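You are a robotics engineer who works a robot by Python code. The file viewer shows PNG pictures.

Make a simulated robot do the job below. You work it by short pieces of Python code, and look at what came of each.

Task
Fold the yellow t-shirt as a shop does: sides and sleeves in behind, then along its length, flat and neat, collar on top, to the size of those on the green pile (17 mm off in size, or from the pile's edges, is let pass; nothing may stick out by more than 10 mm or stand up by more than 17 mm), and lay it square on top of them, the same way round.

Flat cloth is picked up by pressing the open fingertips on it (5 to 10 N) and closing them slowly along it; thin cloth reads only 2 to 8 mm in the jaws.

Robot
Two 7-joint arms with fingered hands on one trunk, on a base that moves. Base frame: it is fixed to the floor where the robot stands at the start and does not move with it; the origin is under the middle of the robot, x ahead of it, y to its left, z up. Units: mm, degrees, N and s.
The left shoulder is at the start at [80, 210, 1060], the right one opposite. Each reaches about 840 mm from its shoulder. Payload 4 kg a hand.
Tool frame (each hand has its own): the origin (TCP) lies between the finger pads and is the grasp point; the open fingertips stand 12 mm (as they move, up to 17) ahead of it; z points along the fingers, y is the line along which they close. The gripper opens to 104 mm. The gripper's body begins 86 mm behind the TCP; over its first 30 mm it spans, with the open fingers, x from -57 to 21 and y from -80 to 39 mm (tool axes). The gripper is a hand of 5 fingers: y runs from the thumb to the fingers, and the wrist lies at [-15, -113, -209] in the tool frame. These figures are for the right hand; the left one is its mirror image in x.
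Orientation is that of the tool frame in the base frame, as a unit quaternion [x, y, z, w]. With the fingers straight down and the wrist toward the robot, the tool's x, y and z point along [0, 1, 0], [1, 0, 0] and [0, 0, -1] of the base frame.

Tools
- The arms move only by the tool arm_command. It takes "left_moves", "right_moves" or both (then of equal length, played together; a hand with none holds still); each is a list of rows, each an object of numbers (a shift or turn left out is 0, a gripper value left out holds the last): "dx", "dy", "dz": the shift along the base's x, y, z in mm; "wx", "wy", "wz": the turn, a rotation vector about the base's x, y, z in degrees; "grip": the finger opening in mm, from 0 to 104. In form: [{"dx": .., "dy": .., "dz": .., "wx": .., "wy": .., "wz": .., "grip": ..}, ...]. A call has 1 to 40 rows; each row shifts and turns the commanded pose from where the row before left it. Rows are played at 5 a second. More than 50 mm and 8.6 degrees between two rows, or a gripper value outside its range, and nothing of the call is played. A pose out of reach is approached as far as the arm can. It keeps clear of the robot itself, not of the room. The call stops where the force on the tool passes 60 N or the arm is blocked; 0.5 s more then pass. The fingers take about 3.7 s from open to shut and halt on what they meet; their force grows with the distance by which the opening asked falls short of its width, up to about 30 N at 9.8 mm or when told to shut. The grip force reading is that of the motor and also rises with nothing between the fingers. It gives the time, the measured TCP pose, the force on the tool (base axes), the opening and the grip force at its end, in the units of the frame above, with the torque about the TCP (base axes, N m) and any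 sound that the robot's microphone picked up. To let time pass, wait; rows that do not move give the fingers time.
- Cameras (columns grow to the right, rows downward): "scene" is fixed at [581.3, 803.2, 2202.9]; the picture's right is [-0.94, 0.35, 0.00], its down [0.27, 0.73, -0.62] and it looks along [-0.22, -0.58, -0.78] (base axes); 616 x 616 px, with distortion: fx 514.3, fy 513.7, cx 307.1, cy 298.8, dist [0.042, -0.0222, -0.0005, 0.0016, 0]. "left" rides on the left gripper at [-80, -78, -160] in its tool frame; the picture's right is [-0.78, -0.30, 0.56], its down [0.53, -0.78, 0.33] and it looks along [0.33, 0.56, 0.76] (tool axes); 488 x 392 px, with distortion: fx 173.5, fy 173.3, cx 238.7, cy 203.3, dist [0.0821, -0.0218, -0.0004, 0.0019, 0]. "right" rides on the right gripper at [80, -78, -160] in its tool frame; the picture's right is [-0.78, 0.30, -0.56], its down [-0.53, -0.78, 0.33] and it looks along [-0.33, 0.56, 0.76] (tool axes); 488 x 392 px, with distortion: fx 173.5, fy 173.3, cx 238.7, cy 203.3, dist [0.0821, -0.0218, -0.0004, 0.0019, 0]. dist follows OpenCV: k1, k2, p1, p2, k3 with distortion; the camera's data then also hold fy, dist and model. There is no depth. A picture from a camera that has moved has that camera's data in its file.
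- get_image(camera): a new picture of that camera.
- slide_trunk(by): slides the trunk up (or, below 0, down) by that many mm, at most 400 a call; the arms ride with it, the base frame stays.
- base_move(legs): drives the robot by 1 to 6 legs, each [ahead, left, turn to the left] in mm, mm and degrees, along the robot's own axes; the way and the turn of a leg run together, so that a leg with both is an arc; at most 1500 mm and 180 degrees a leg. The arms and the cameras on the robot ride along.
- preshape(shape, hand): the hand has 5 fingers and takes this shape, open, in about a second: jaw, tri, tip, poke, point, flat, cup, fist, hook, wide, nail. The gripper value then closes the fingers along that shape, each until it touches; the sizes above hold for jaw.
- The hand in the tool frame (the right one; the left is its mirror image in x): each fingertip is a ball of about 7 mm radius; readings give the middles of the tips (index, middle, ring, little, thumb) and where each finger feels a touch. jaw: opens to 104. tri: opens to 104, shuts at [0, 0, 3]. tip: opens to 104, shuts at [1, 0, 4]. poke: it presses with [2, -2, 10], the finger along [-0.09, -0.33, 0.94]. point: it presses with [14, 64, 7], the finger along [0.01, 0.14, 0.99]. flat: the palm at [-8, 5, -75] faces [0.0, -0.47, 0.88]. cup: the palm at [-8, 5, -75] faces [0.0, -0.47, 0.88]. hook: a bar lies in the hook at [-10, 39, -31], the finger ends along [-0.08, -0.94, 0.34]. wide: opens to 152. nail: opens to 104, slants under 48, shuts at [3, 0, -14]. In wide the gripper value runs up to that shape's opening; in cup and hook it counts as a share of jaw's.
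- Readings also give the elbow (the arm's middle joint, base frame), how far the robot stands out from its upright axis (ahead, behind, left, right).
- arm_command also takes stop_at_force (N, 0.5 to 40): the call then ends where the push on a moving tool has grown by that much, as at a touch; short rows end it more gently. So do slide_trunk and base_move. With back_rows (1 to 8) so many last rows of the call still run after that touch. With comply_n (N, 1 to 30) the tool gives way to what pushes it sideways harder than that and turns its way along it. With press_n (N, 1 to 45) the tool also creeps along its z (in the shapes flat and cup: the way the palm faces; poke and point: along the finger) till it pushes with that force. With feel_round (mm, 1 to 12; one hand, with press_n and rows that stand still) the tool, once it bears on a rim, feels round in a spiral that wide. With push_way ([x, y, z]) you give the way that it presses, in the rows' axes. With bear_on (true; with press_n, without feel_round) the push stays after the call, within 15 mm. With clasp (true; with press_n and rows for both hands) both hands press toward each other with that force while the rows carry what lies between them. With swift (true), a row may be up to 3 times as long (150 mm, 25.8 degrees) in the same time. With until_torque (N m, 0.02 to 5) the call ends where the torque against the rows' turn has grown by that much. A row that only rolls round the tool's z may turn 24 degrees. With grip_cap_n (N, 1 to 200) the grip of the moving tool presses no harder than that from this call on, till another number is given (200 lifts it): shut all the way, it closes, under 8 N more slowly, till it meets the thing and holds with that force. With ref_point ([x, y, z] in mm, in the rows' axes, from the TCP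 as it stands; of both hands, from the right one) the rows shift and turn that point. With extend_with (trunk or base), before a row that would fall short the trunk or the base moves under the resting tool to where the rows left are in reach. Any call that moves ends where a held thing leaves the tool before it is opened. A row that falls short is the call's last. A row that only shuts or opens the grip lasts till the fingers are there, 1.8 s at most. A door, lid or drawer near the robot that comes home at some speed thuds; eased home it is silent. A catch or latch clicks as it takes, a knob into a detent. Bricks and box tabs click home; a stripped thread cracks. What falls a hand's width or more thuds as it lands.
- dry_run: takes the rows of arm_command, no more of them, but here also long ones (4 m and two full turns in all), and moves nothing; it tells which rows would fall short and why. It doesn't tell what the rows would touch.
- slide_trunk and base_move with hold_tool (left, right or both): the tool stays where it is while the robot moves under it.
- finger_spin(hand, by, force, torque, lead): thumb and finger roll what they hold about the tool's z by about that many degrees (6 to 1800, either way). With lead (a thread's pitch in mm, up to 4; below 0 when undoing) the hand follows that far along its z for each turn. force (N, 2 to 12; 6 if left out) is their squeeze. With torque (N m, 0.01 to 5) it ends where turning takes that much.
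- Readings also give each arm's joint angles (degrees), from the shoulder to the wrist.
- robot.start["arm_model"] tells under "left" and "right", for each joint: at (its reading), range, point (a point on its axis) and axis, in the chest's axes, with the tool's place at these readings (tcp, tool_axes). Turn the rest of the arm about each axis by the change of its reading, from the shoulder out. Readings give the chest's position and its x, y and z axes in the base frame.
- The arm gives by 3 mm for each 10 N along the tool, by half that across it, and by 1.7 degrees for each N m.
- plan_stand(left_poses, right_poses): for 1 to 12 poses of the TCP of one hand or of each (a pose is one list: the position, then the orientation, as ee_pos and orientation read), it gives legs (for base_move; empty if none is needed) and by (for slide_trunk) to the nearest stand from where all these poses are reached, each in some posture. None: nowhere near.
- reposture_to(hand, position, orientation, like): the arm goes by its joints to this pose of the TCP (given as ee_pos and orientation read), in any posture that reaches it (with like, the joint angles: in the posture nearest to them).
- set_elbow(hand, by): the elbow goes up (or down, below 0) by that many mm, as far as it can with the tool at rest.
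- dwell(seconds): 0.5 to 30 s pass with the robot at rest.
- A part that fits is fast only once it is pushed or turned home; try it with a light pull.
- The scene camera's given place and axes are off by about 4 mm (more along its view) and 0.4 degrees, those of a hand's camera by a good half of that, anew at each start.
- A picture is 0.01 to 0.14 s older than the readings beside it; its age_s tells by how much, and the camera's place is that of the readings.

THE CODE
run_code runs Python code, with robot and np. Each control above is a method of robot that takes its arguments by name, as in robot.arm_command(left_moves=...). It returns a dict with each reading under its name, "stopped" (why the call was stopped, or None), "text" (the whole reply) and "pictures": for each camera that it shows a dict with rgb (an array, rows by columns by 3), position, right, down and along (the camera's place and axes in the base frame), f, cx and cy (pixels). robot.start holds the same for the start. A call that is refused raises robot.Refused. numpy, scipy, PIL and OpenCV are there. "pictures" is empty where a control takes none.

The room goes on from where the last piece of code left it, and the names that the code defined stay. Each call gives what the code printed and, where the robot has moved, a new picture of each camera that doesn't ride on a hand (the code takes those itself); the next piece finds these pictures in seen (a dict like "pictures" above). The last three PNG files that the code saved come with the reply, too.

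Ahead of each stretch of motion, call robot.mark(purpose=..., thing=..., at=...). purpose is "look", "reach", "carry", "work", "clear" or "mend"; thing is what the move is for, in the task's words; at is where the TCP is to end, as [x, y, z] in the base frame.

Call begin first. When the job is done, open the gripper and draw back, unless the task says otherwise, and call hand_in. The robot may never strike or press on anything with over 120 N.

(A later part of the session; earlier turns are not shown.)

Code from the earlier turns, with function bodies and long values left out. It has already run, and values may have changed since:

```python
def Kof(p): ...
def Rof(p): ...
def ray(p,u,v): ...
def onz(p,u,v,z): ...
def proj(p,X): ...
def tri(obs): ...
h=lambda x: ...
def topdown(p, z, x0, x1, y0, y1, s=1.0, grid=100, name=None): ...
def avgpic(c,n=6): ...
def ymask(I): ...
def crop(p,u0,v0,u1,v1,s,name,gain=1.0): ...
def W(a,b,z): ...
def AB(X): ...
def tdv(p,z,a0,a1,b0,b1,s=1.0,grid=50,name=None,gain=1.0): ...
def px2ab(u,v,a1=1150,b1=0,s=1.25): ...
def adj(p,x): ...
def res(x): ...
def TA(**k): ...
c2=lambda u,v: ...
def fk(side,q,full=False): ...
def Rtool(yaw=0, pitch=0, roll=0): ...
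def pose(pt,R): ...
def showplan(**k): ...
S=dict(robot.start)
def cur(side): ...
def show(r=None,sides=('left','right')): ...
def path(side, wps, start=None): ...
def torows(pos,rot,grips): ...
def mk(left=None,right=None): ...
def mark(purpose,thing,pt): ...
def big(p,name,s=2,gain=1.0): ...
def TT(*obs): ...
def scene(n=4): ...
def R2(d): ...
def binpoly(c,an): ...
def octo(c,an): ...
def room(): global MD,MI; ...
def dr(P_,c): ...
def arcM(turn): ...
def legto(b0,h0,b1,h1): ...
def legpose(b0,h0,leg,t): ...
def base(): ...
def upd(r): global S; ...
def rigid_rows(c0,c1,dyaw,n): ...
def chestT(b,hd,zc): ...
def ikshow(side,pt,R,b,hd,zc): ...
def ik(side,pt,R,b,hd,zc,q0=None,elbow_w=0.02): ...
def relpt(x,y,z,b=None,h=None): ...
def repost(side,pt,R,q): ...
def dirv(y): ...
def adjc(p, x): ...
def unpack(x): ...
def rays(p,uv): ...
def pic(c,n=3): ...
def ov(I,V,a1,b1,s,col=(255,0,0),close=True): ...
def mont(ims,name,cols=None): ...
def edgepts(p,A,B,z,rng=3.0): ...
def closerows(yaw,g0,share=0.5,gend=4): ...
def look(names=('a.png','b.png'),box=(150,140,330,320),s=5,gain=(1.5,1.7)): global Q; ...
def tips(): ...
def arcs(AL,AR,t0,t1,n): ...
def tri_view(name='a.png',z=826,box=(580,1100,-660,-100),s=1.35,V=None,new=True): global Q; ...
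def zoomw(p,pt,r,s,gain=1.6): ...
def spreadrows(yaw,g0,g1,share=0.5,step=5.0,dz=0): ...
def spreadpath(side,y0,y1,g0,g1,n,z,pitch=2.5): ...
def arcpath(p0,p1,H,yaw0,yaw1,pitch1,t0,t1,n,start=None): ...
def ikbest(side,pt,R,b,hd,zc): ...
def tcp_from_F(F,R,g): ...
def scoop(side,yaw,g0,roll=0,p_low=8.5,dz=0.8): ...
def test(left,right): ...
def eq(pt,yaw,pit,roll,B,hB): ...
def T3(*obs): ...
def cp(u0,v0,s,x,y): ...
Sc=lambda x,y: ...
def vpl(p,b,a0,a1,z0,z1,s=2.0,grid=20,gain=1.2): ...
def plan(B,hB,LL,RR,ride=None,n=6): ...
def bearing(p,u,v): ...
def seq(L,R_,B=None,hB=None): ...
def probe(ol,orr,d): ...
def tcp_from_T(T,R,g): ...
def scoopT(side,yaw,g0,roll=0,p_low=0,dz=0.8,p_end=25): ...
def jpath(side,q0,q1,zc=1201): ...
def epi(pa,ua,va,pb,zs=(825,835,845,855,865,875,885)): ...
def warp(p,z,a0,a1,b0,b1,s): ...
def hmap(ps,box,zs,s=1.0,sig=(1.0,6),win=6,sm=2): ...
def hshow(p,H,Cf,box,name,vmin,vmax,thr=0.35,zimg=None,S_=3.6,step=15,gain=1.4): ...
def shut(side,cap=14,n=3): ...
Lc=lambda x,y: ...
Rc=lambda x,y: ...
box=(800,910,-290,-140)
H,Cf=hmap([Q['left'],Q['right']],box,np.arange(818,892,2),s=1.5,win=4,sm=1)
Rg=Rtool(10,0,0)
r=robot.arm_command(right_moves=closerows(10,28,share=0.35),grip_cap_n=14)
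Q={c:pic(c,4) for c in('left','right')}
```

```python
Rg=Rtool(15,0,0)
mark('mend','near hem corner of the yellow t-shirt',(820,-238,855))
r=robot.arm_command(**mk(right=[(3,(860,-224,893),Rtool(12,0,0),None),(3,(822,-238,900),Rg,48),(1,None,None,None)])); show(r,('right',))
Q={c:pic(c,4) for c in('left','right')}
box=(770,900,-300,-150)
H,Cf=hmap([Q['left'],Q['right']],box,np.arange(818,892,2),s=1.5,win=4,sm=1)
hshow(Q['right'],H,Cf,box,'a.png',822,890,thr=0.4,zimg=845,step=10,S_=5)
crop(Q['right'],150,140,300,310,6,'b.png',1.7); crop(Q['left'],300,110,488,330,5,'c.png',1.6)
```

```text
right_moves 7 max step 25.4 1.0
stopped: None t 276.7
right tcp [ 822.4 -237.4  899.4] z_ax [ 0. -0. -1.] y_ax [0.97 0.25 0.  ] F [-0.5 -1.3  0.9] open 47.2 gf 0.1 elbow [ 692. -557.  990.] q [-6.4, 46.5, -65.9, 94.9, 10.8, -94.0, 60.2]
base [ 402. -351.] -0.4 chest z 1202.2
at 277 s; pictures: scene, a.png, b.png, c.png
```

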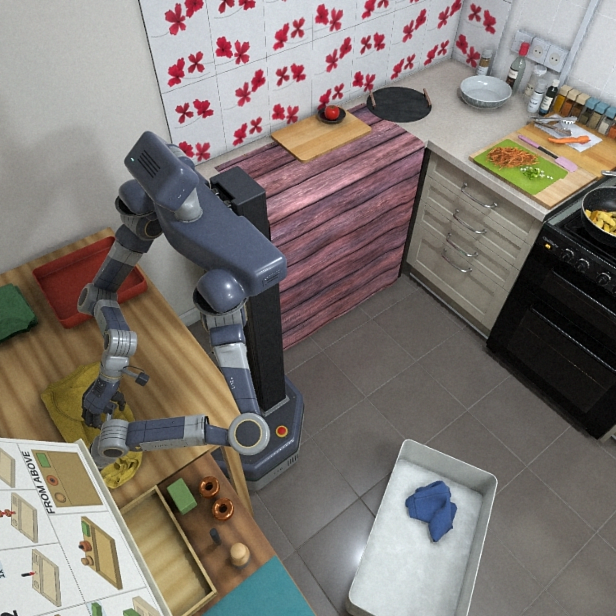

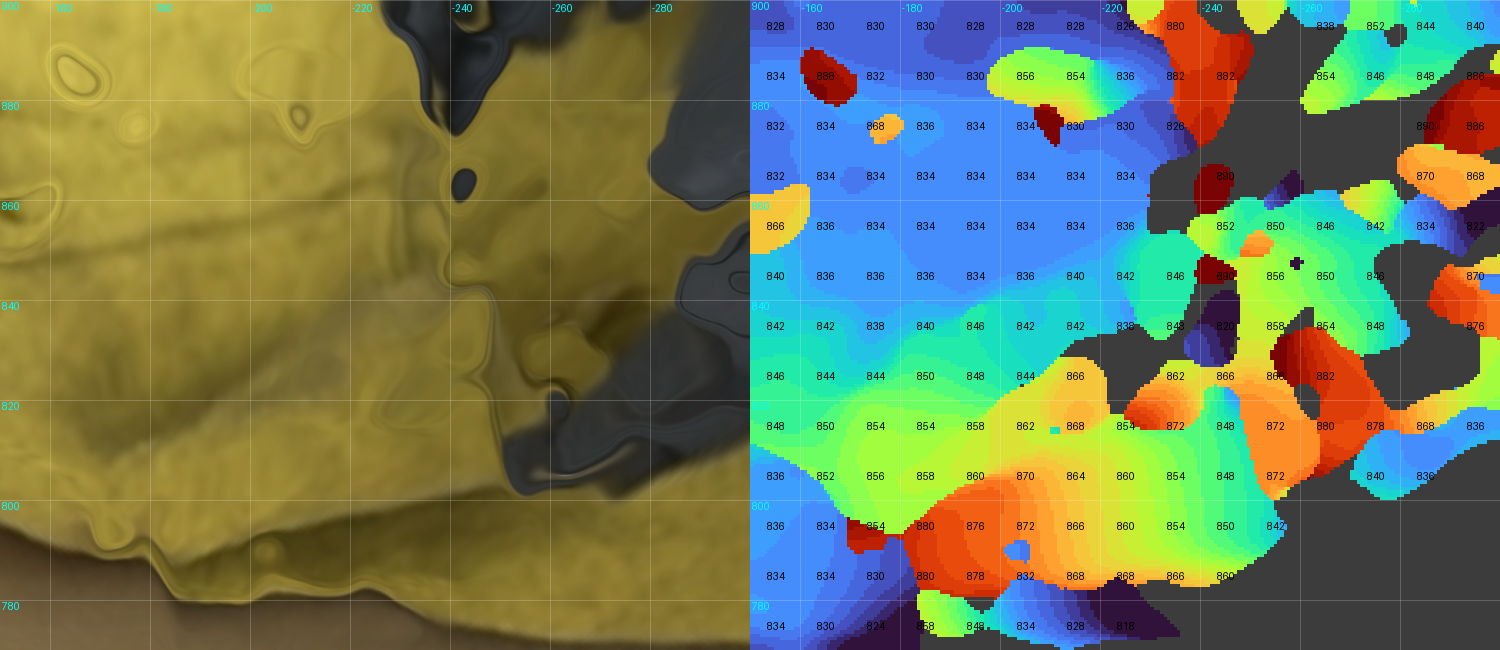

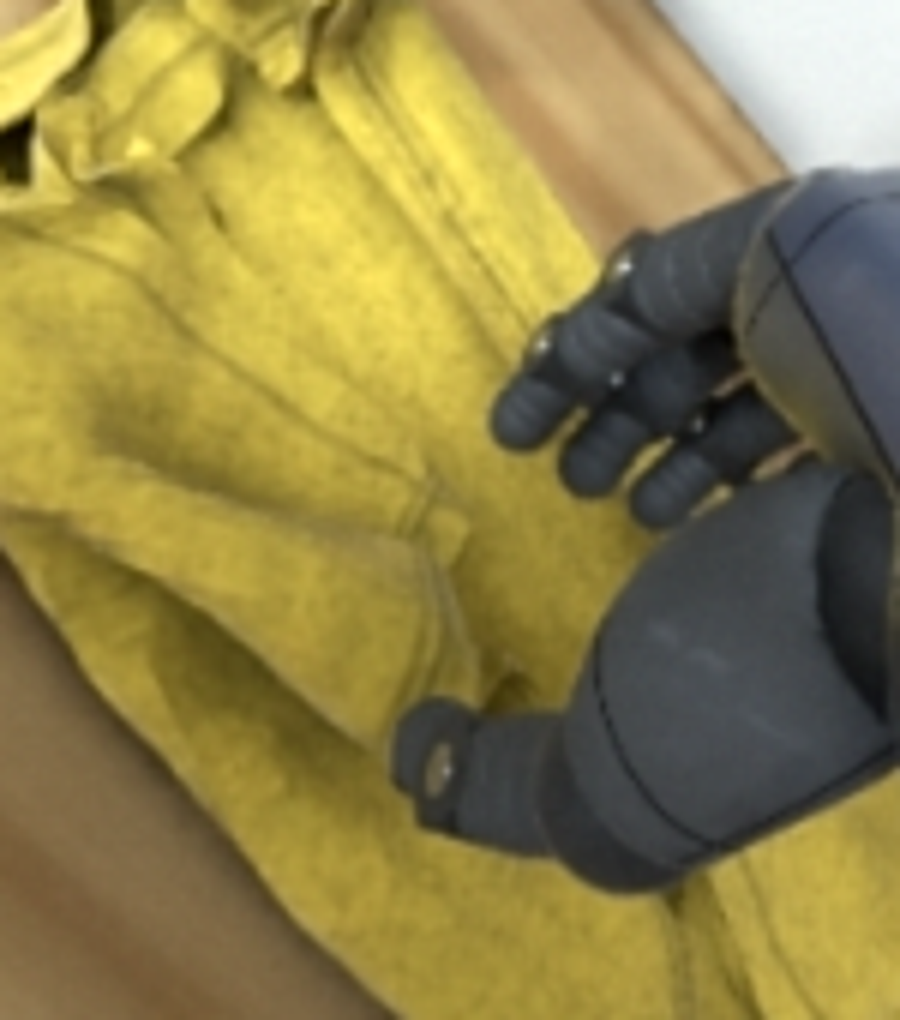

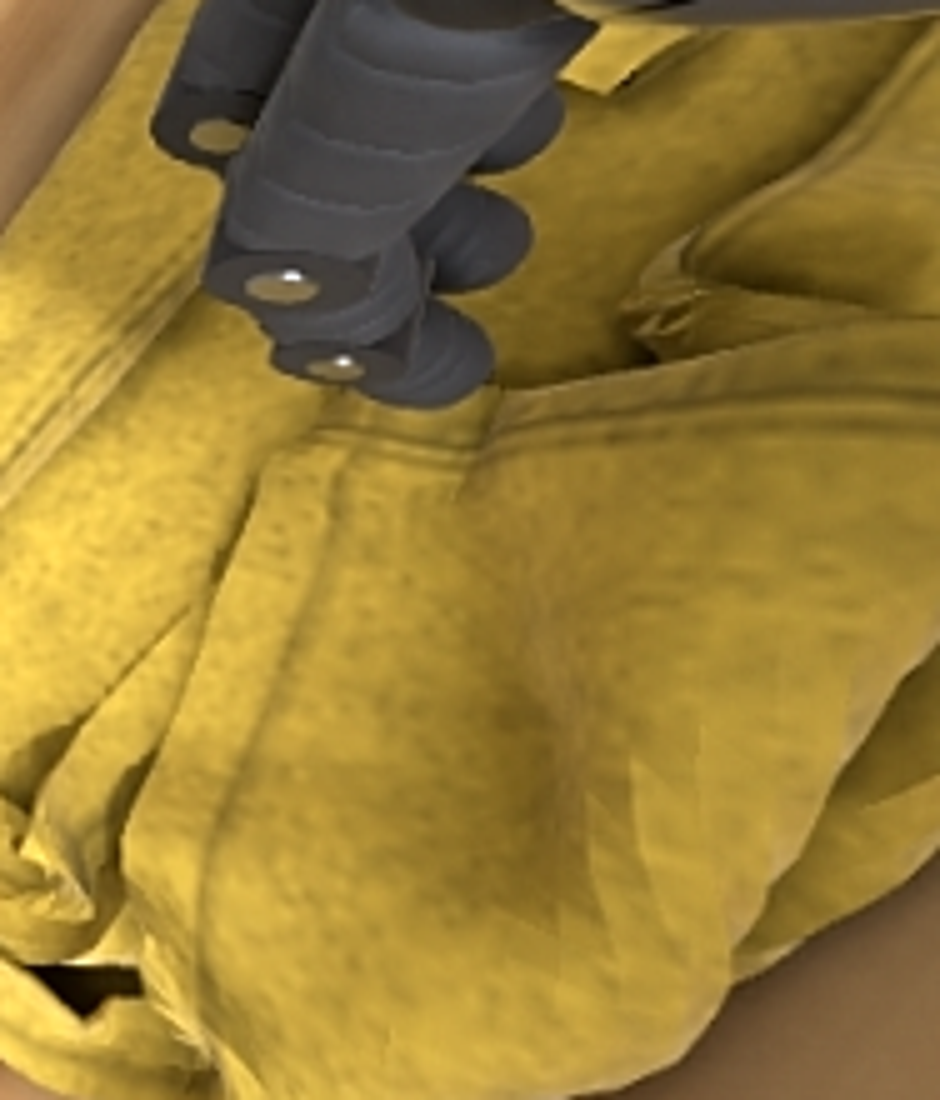

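```python
r=robot.arm_command(**mk(right=[(4,(825,-235,852),Rtool(18,0,0),None)])); upd(r)
shut('right'); tips()
Q={c:pic(c,3) for c in('left','right')}
crop(Q['right'],150,160,300,310,6,'a.png',1.7)
```

```text
right_moves 4 max step 14.1 0.8
stopped: None t 280.8
right tcp [ 824.4 -235.3  852.5] z_ax [ 0.  0. -1.] y_ax [0.95 0.31 0.  ] F [-0.6 -1.  -0.1] open 0.0 gf 13.7 elbow [ 676. -570.  975.] q [-3.1, 42.1, -70.4, 91.4, 8.5, -84.7, 58.4]
base [ 402. -351.] -0.4 chest z 1201.9
left [[-8.0, 1.9, 4.7], [11.4, 0.8, 4.1], [28.6, 0.4, 0.7], [41.9, 1.1, -11.9], [-0.9, -9.0, 4.1]] None
right [[7.9, 8.7, 6.3], [-10.6, 5.9, 5.7], [-27.6, -0.3, 0.3], [-42.1, 1.6, -13.3], [0.1, -6.2, 5.0]] None
at 281 s; pictures: scene, a.png
```

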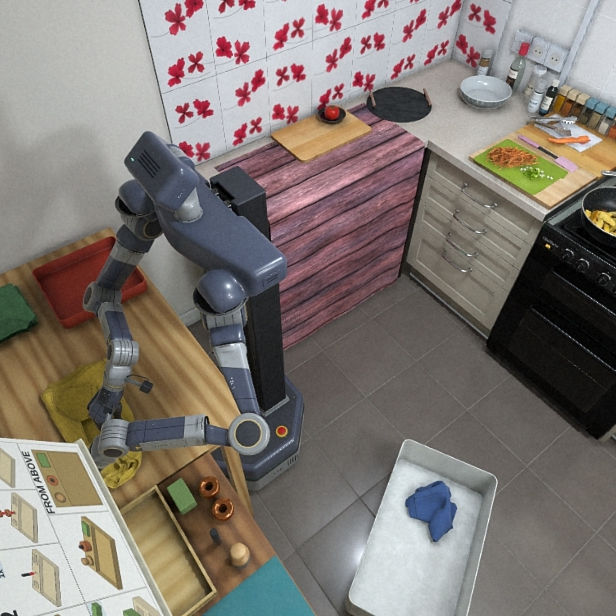

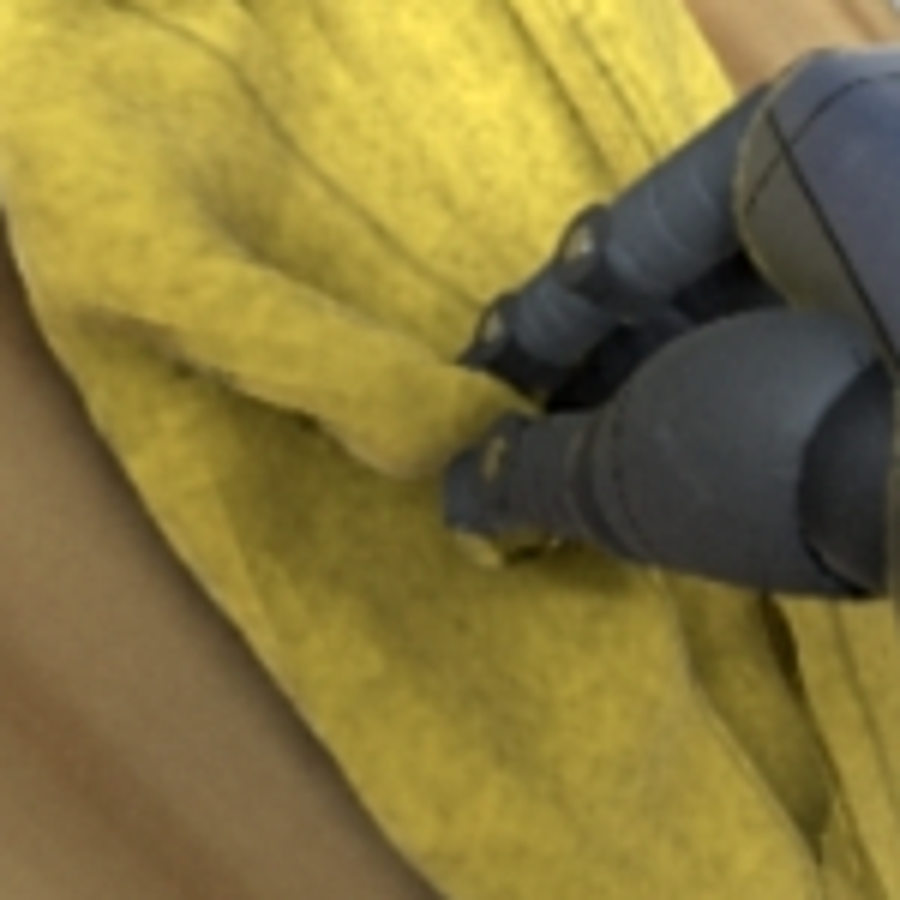

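```python
mark('mend','hem of the yellow t-shirt (spread it)',(725,-185,868))
L=[(4,(940,-124,880),Rtool(-24,0,0),None),(5,(965,-120,862),Rtool(-15,0,0),None)]
R_=[(4,(797,-220,892),Rtool(22,0,0),None),(5,(725,-185,868),Rtool(35,0,0),None)]
k=mk(left=L,right=R_); t=robot.dry_run(**k)['text']; print(t[:200])
if t.startswith('every'):
    r=robot.arm_command(**k); show(r)
    tri_view('a.png',z=832,box=(660,1040,-540,-30),s=1.6)
    big(Q['left'],'b.png',3,1.3); big(Q['right'],'c.png',2,1.4)
```

```text
left_moves 9 max step 7.8 1.8
right_moves 9 max step 22.6 2.6
every row is in reach
left fingertips at the last pose, as now bent (base frame): [[958.0, 168.0, 858.0], [957.0, 188.0, 858.0], [955.0, 205.0, 861.0], [955.0, 219.0, 874.0], [947.0, 176.0, 858.0]]
ri
stopped: None t 283.8
left tcp [ 965.1 -120.   862.8] z_ax [-0.  0. -1.] y_ax [ 0.97 -0.26 -0.01] F [-2.4 -1.2 -1.5] open 0.0 gf 13.8 elbow [ 615.   99. 1078.] q [57.0, 65.6, -91.8, 88.4, 52.2, -53.0, 22.3]
right tcp [ 725.3 -185.1  868. ] z_ax [ 0.  0. -1.] y_ax [0.82 0.57 0.  ] F [ 1.  -1.9  0.3] open 0.0 gf 14.1 elbow [ 673. -543.  973.] q [-11.2, 41.5, -73.6, 99.0, 10.4, -87.2, 55.5]
base [ 402. -351.] -0.4 chest z 1201.5
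at 284 s; pictures: scene, a.png, b.png, c.png
```

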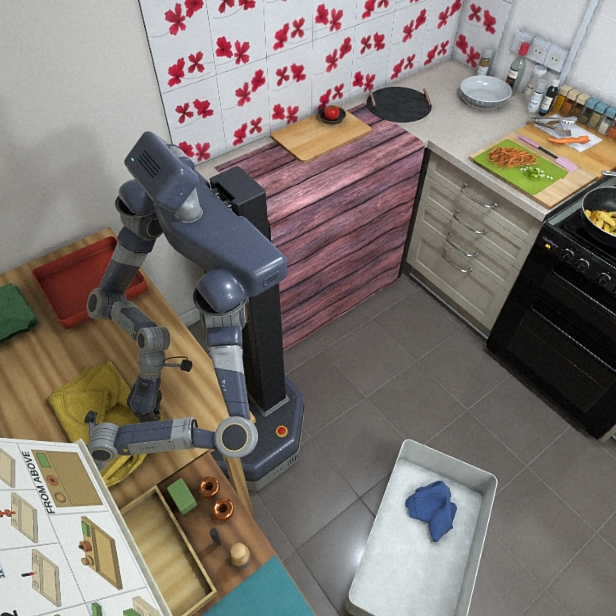

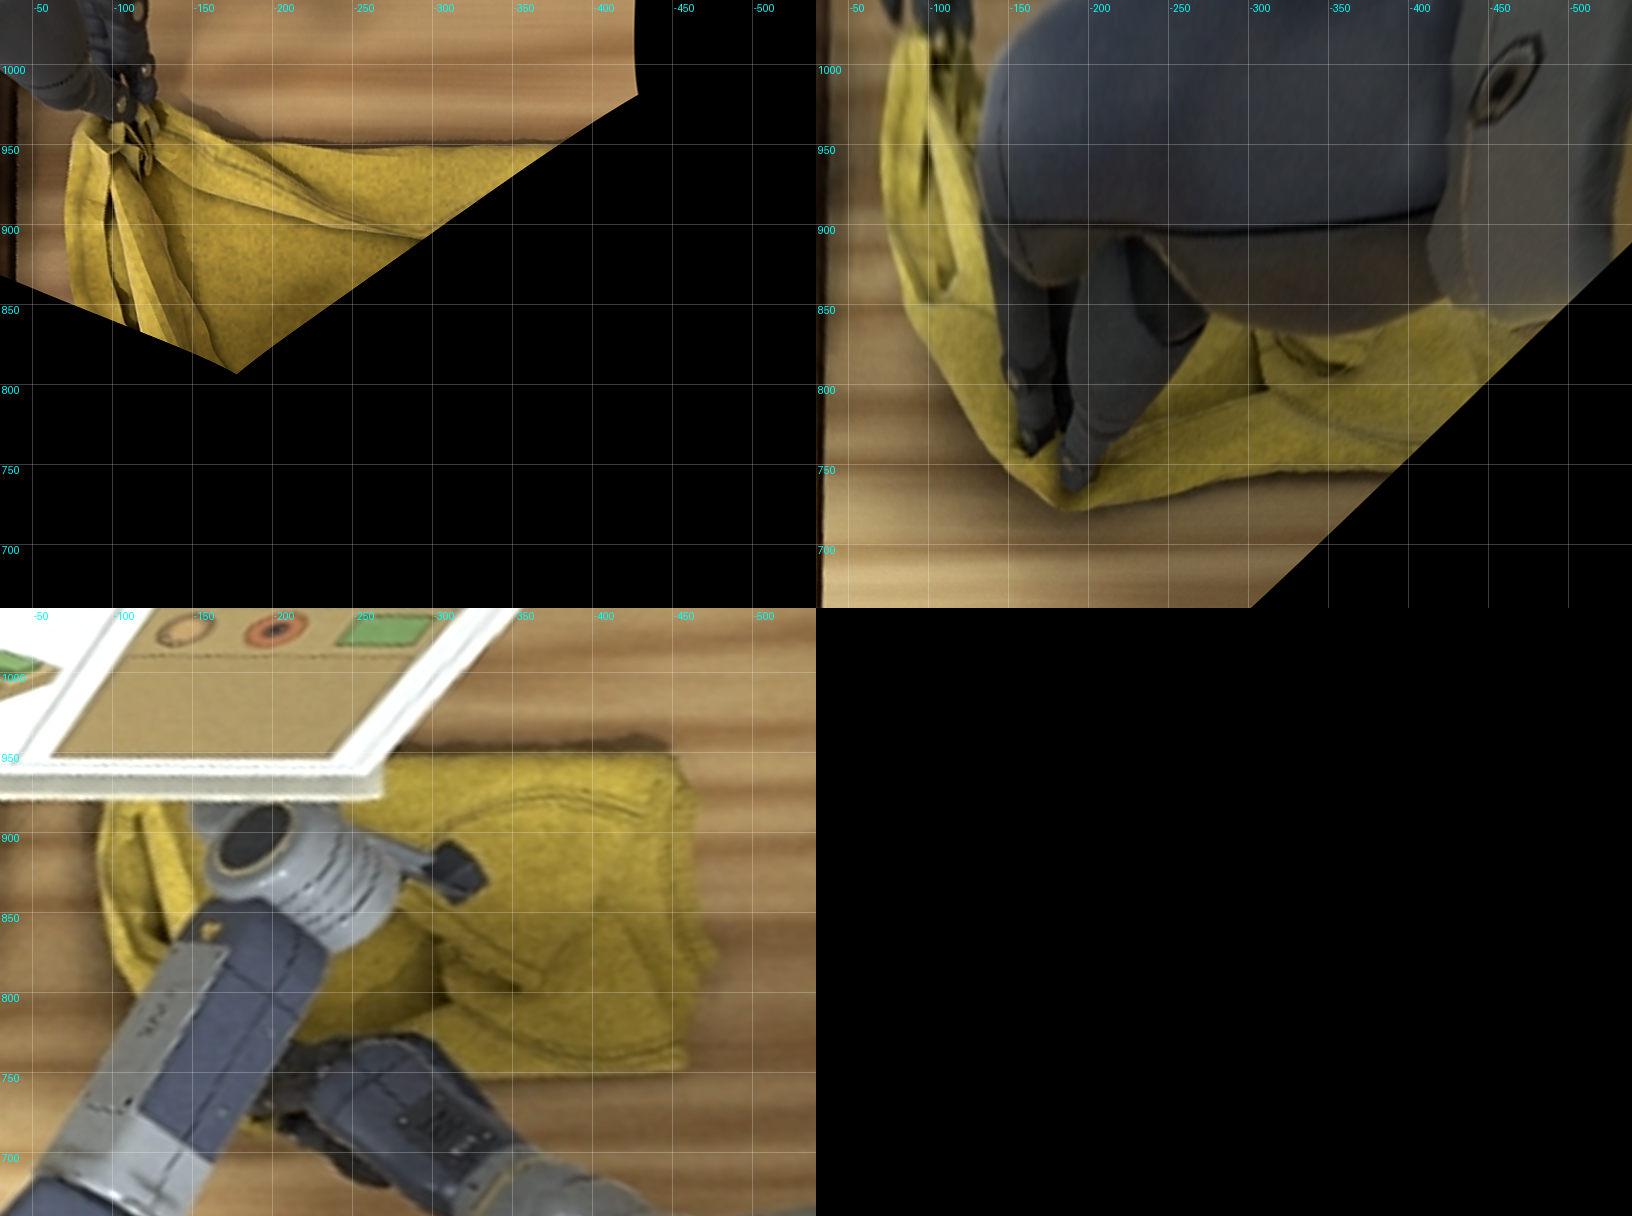

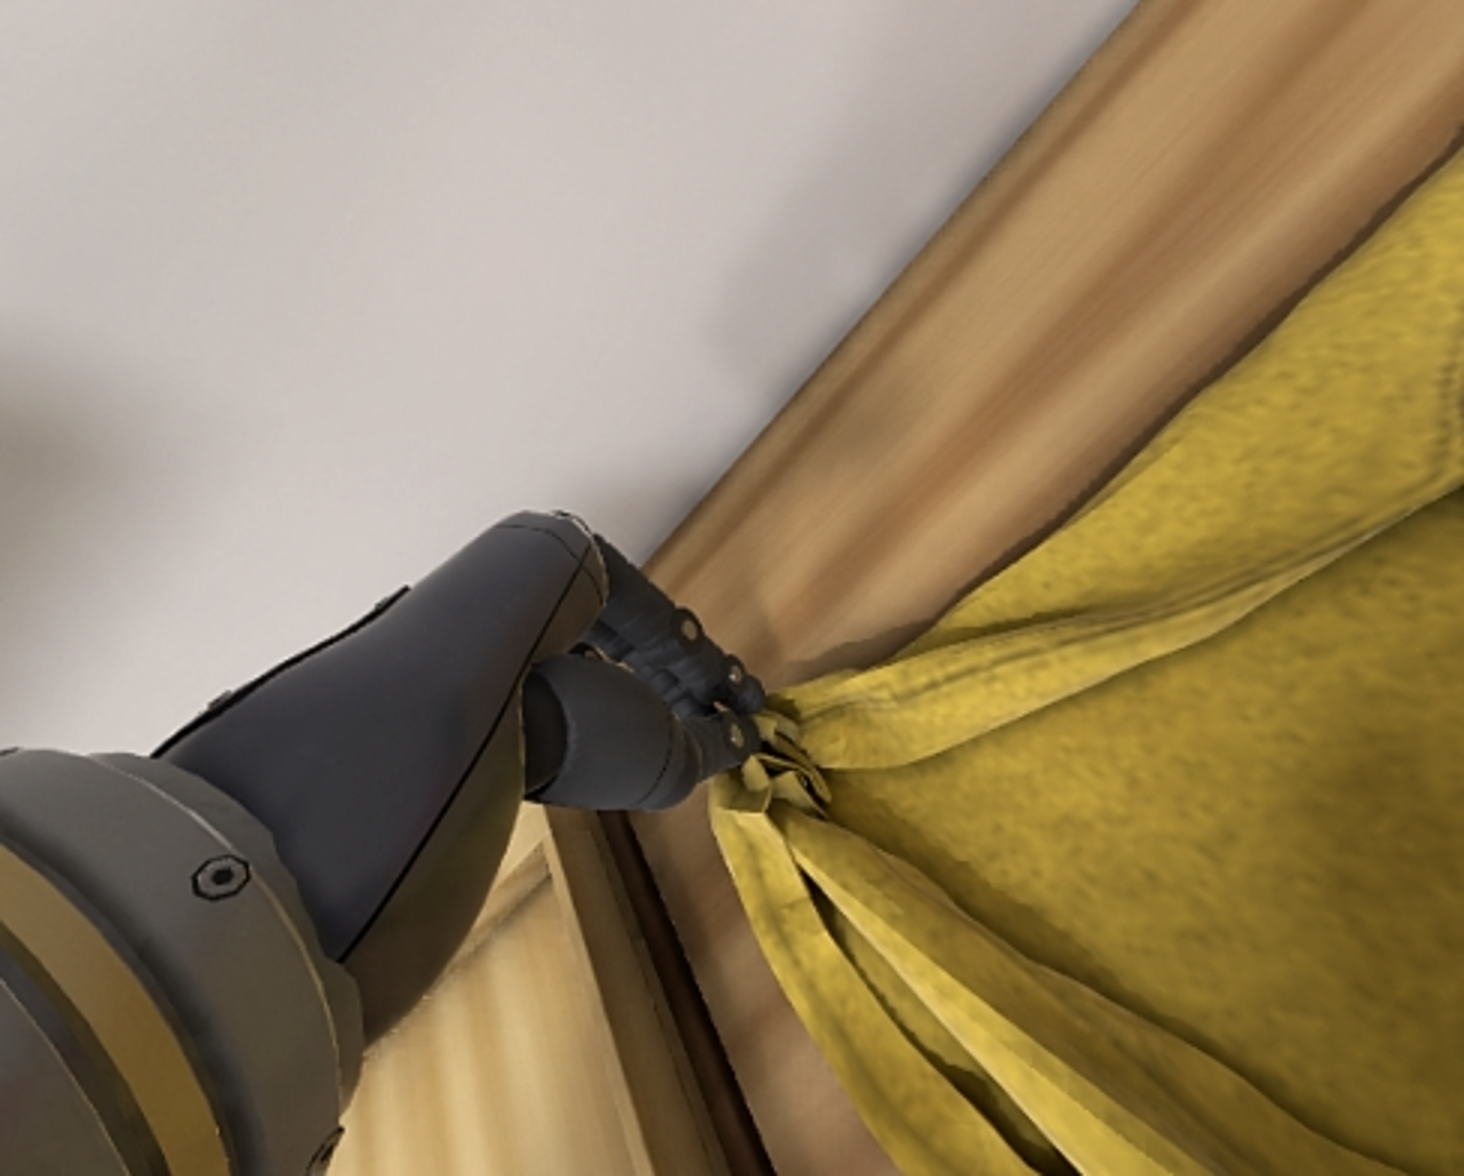

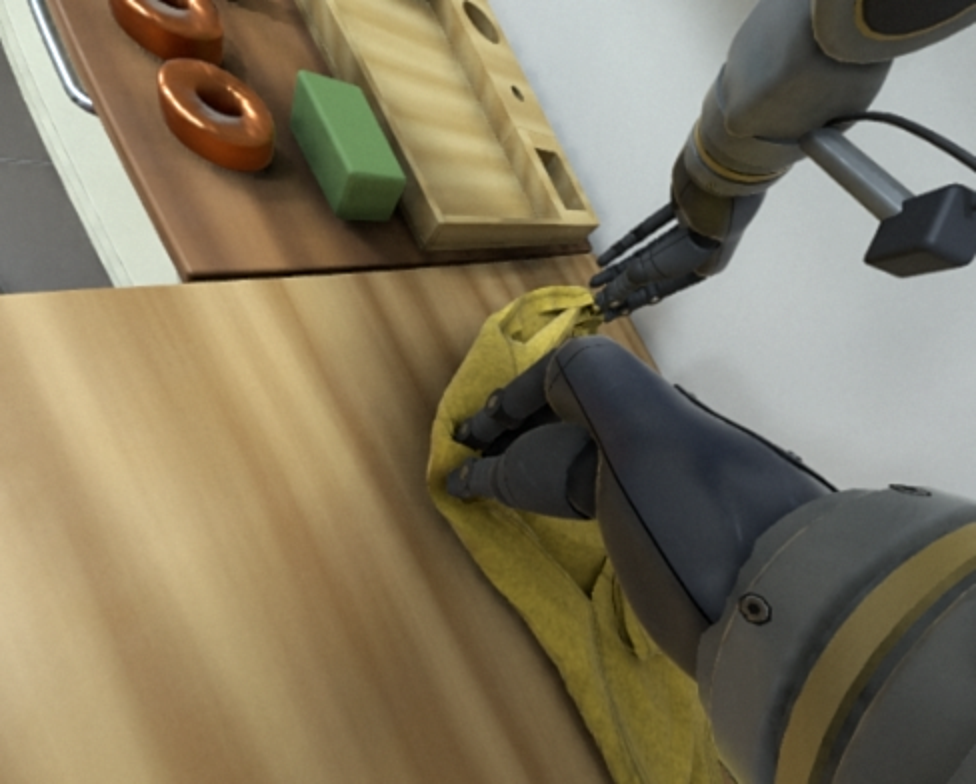

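```python
mark('mend','hem of the yellow t-shirt (spread it)',(722,-185,842))
L=[(3,(968,-120,840),Rtool(-15,0,0),None),(3,(970,-120,840),None,30),(3,(968,-124,885),Rtool(-20,0,0),None),(5,(900,-190,950),Rtool(-55,0,4),None)]
R_=[(3,(722,-183,843),Rtool(35,0,0),None),(3,(719,-185,843),None,34),(3,(722,-195,892),Rtool(38,0,0),None),(5,(790,-380,960),Rtool(66,0,0),None)]
k=mk(left=L,right=R_); t=robot.dry_run(**k)['text']; print(t[:200])
if t.startswith('every'):
    r=robot.arm_command(**k); show(r)
    tri_view('a.png',z=832,box=(660,1040,-540,-30),s=1.6)
    big(Q['left'],'b.png',3,1.3); big(Q['right'],'c.png',3,1.4)
```

```text
left_moves 14 max step 31.0 7.0
right_moves 14 max step 60.4 5.6
every row is in reach
left fingertips at the last pose, as now bent (base frame): [[912.0, 83.0, 945.0], [923.0, 99.0, 946.0], [932.0, 113.0, 950.0], [941.0, 123.0, 964.0], [908.0, 96.0, 946.0]]
right
Traceback (most recent call last):
  File "code138", line 6, in <module>
    r=robot.arm_command(**k); show(r)
Refused: row 13 steps farther than a row can; nothing moved
at 284 s; pictures: scene
```

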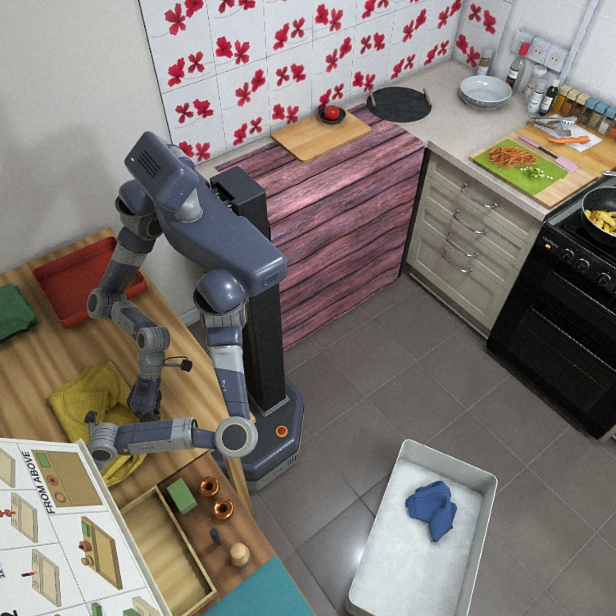

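```python
L=[(3,(968,-120,840),Rtool(-15,0,0),None),(3,(970,-120,840),None,30),(3,(968,-124,885),Rtool(-20,0,0),None),(9,(880,-170,950),Rtool(-60,0,6),None)]
R_=[(3,(722,-183,843),Rtool(35,0,0),None),(3,(719,-185,843),None,34),(3,(722,-195,892),Rtool(38,0,0),None),(9,(840,-440,960),Rtool(82,0,0),None)]
k=mk(left=L,right=R_); t=robot.dry_run(**k)['text']; print(t[:200])
if t.startswith('every'):
    r=robot.arm_command(**k); show(r)
    tri_view('a.png',z=832,box=(660,1040,-540,-30),s=1.6)
    big(Q['left'],'b.png',3,1.3); big(Q['right'],'c.png',3,1.4)
```

```text
left_moves 18 max step 19.4 4.5
right_moves 18 max step 48.6 4.9
every row is in reach
left fingertips at the last pose, as now bent (base frame): [[886.0, 96.0, 945.0], [898.0, 112.0, 947.0], [909.0, 124.0, 952.0], [918.0, 133.0, 966.0], [884.0, 110.0, 946.0]]
rig
stopped: None t 288.7
left tcp [ 879.8 -169.8  950.3] z_ax [ 0.09  0.05 -0.99] y_ax [ 0.5  -0.87  0.  ] F [ 1.4 -0.  -1.9] open 29.9 gf 0.1 elbow [ 594.  126. 1123.] q [63.4, 74.8, -86.8, 103.0, 85.3, -59.9, -25.4]
right tcp [ 838.8 -439.6  959.5] z_ax [-0.  0. -1.] y_ax [0.13 0.99 0.  ] F [-0.3 -1.5  0.3] open 35.3 gf 0.0 elbow [ 645. -731. 1018.] q [41.1, 53.8, -61.8, 99.2, 78.2, -89.2, -37.2]
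base [ 402. -351.] -0.4 chest z 1202.5
at 289 s; pictures: scene, a.png, b.png, c.png
```

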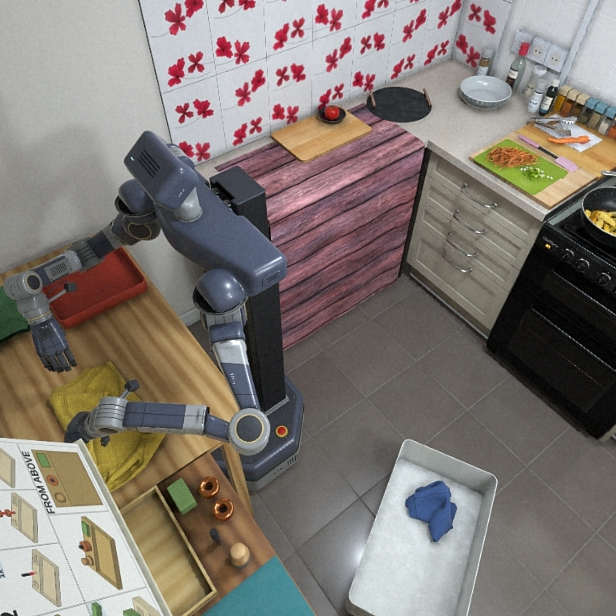

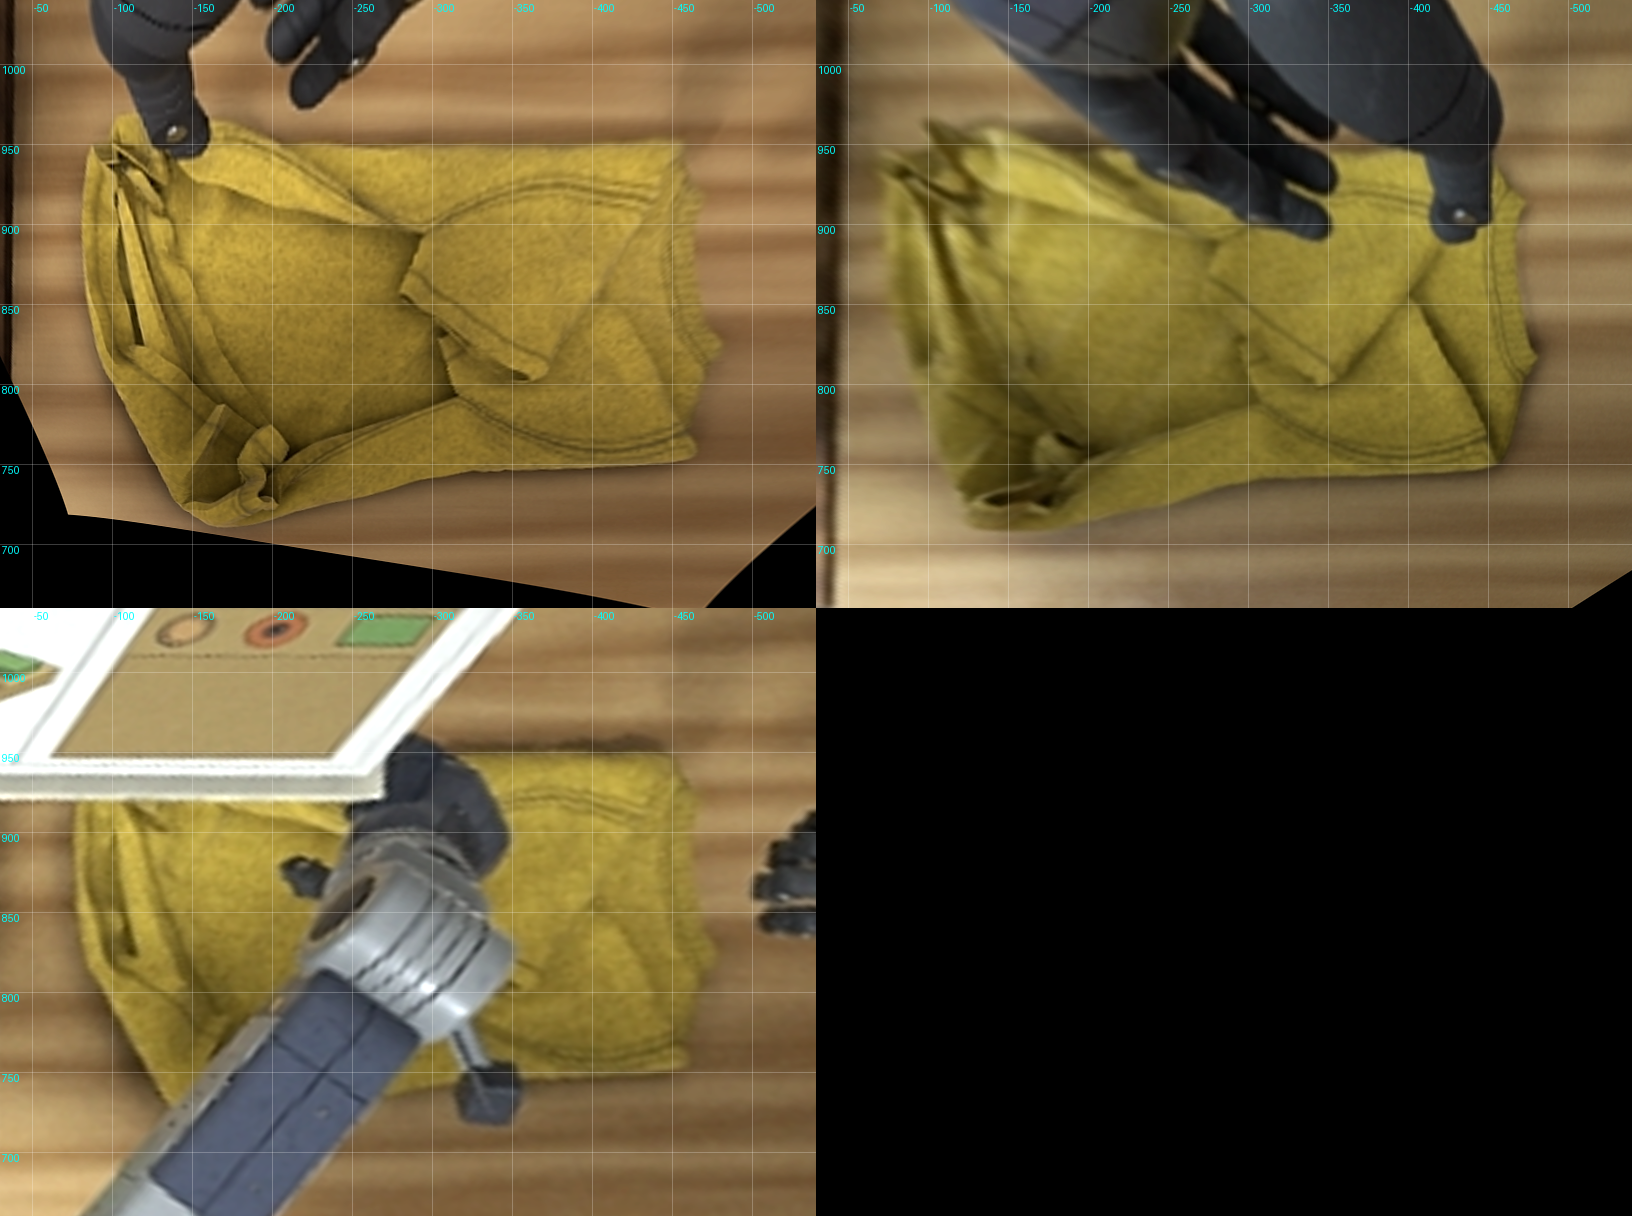

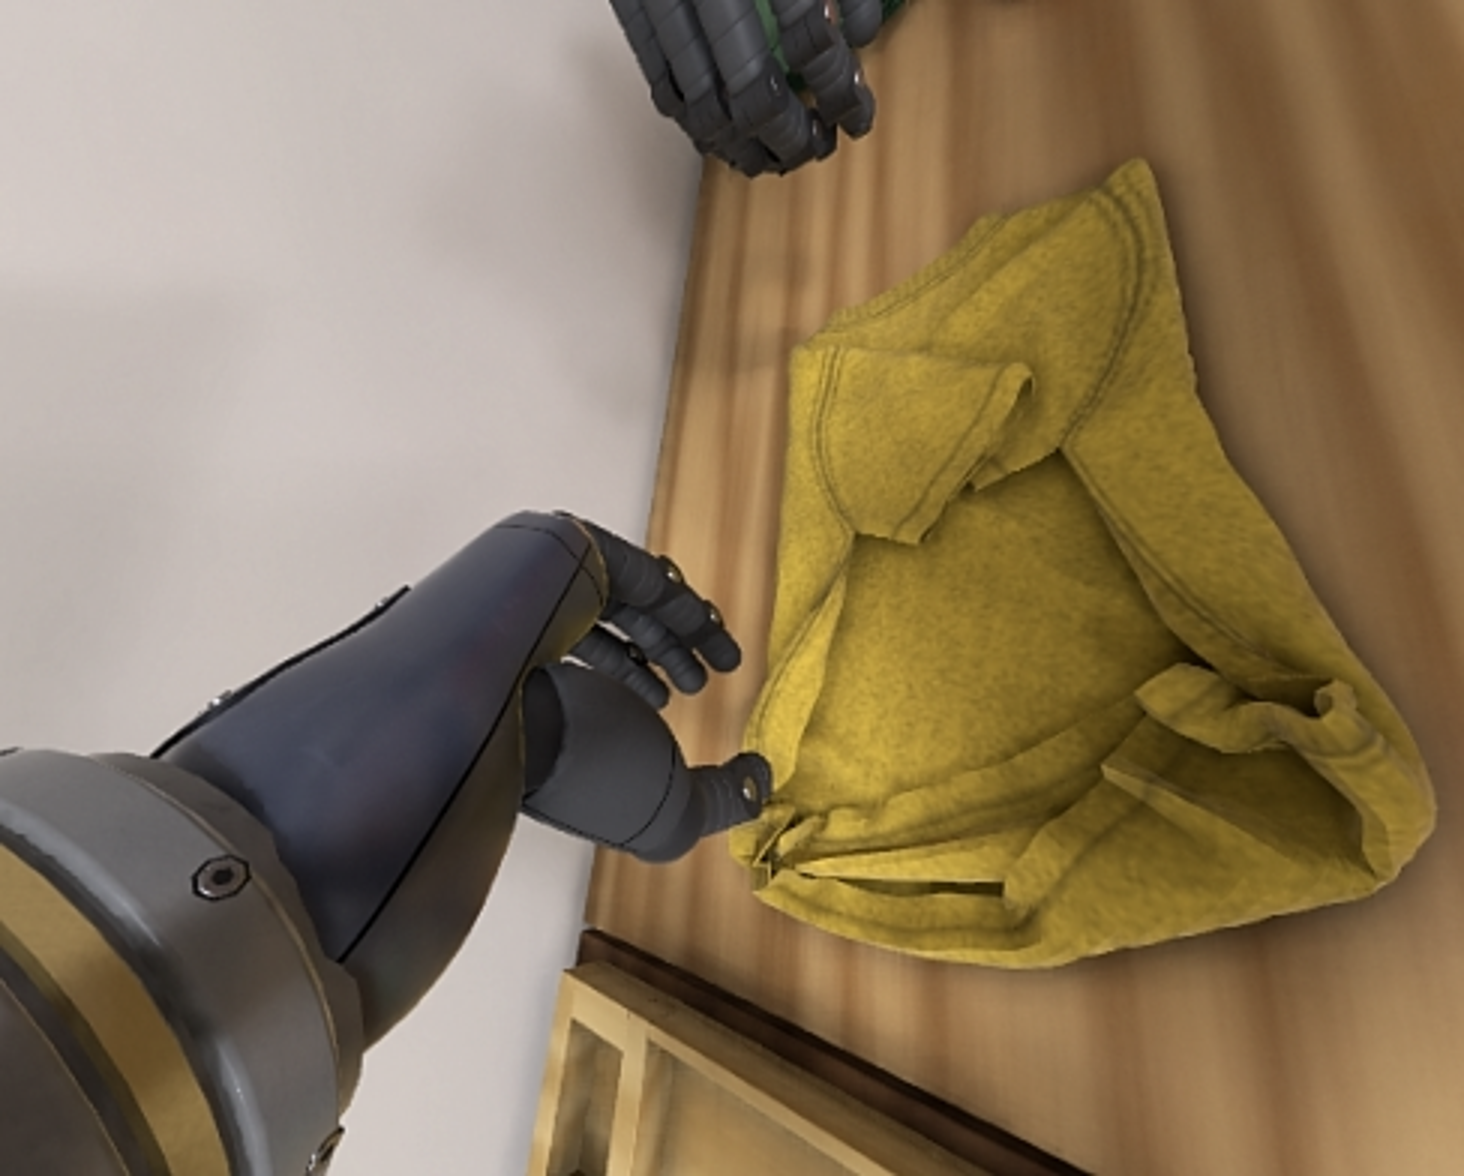

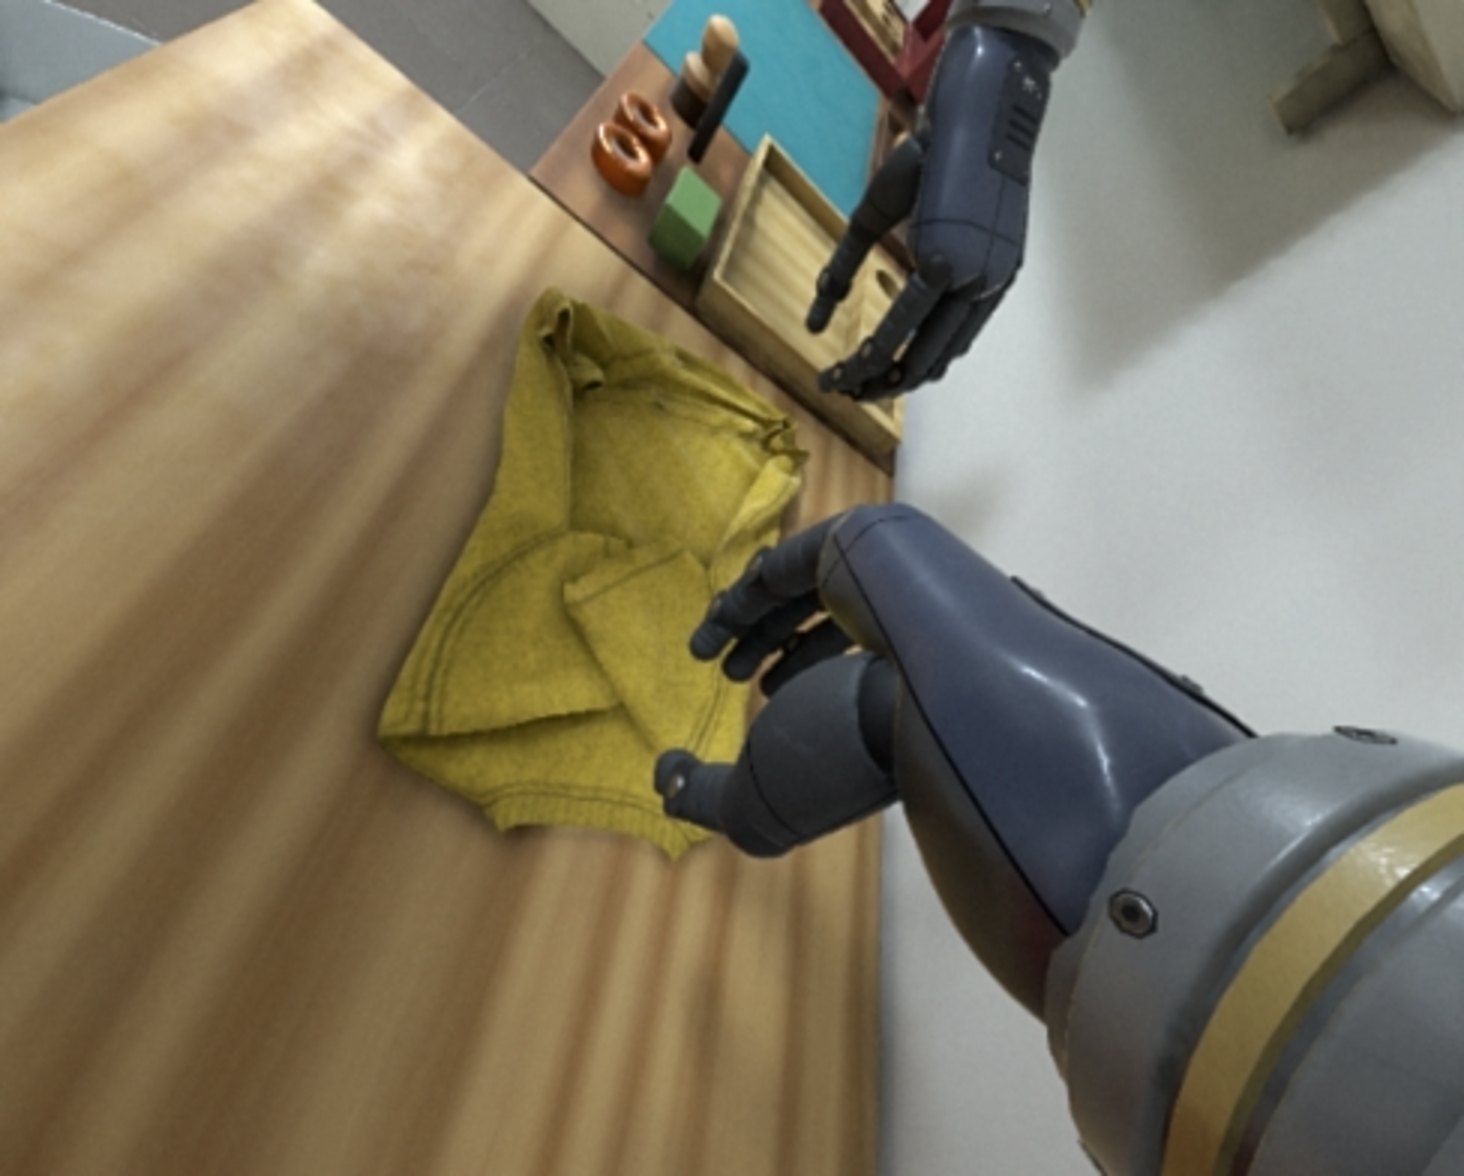

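```python
Q={c:pic(c,6) for c in('left','right','scene')}
QE=Q
for c in Q: print(c,np.round(AB(np.array(Q[c]['position'])),0))
crop(Q['left'],320,190,488,335,7,'a.png',1.7); crop(Q['left'],230,230,345,330,10,'b.png',1.6); crop(Q['right'],160,85,280,190,10,'c.png',1.6)
```

```text
left [ 761. -154. 1100.]
right [ 753. -501. 1121.]
scene [ 797.  592. 2208.]
at 289 s; pictures: a.png, b.png, c.png
```

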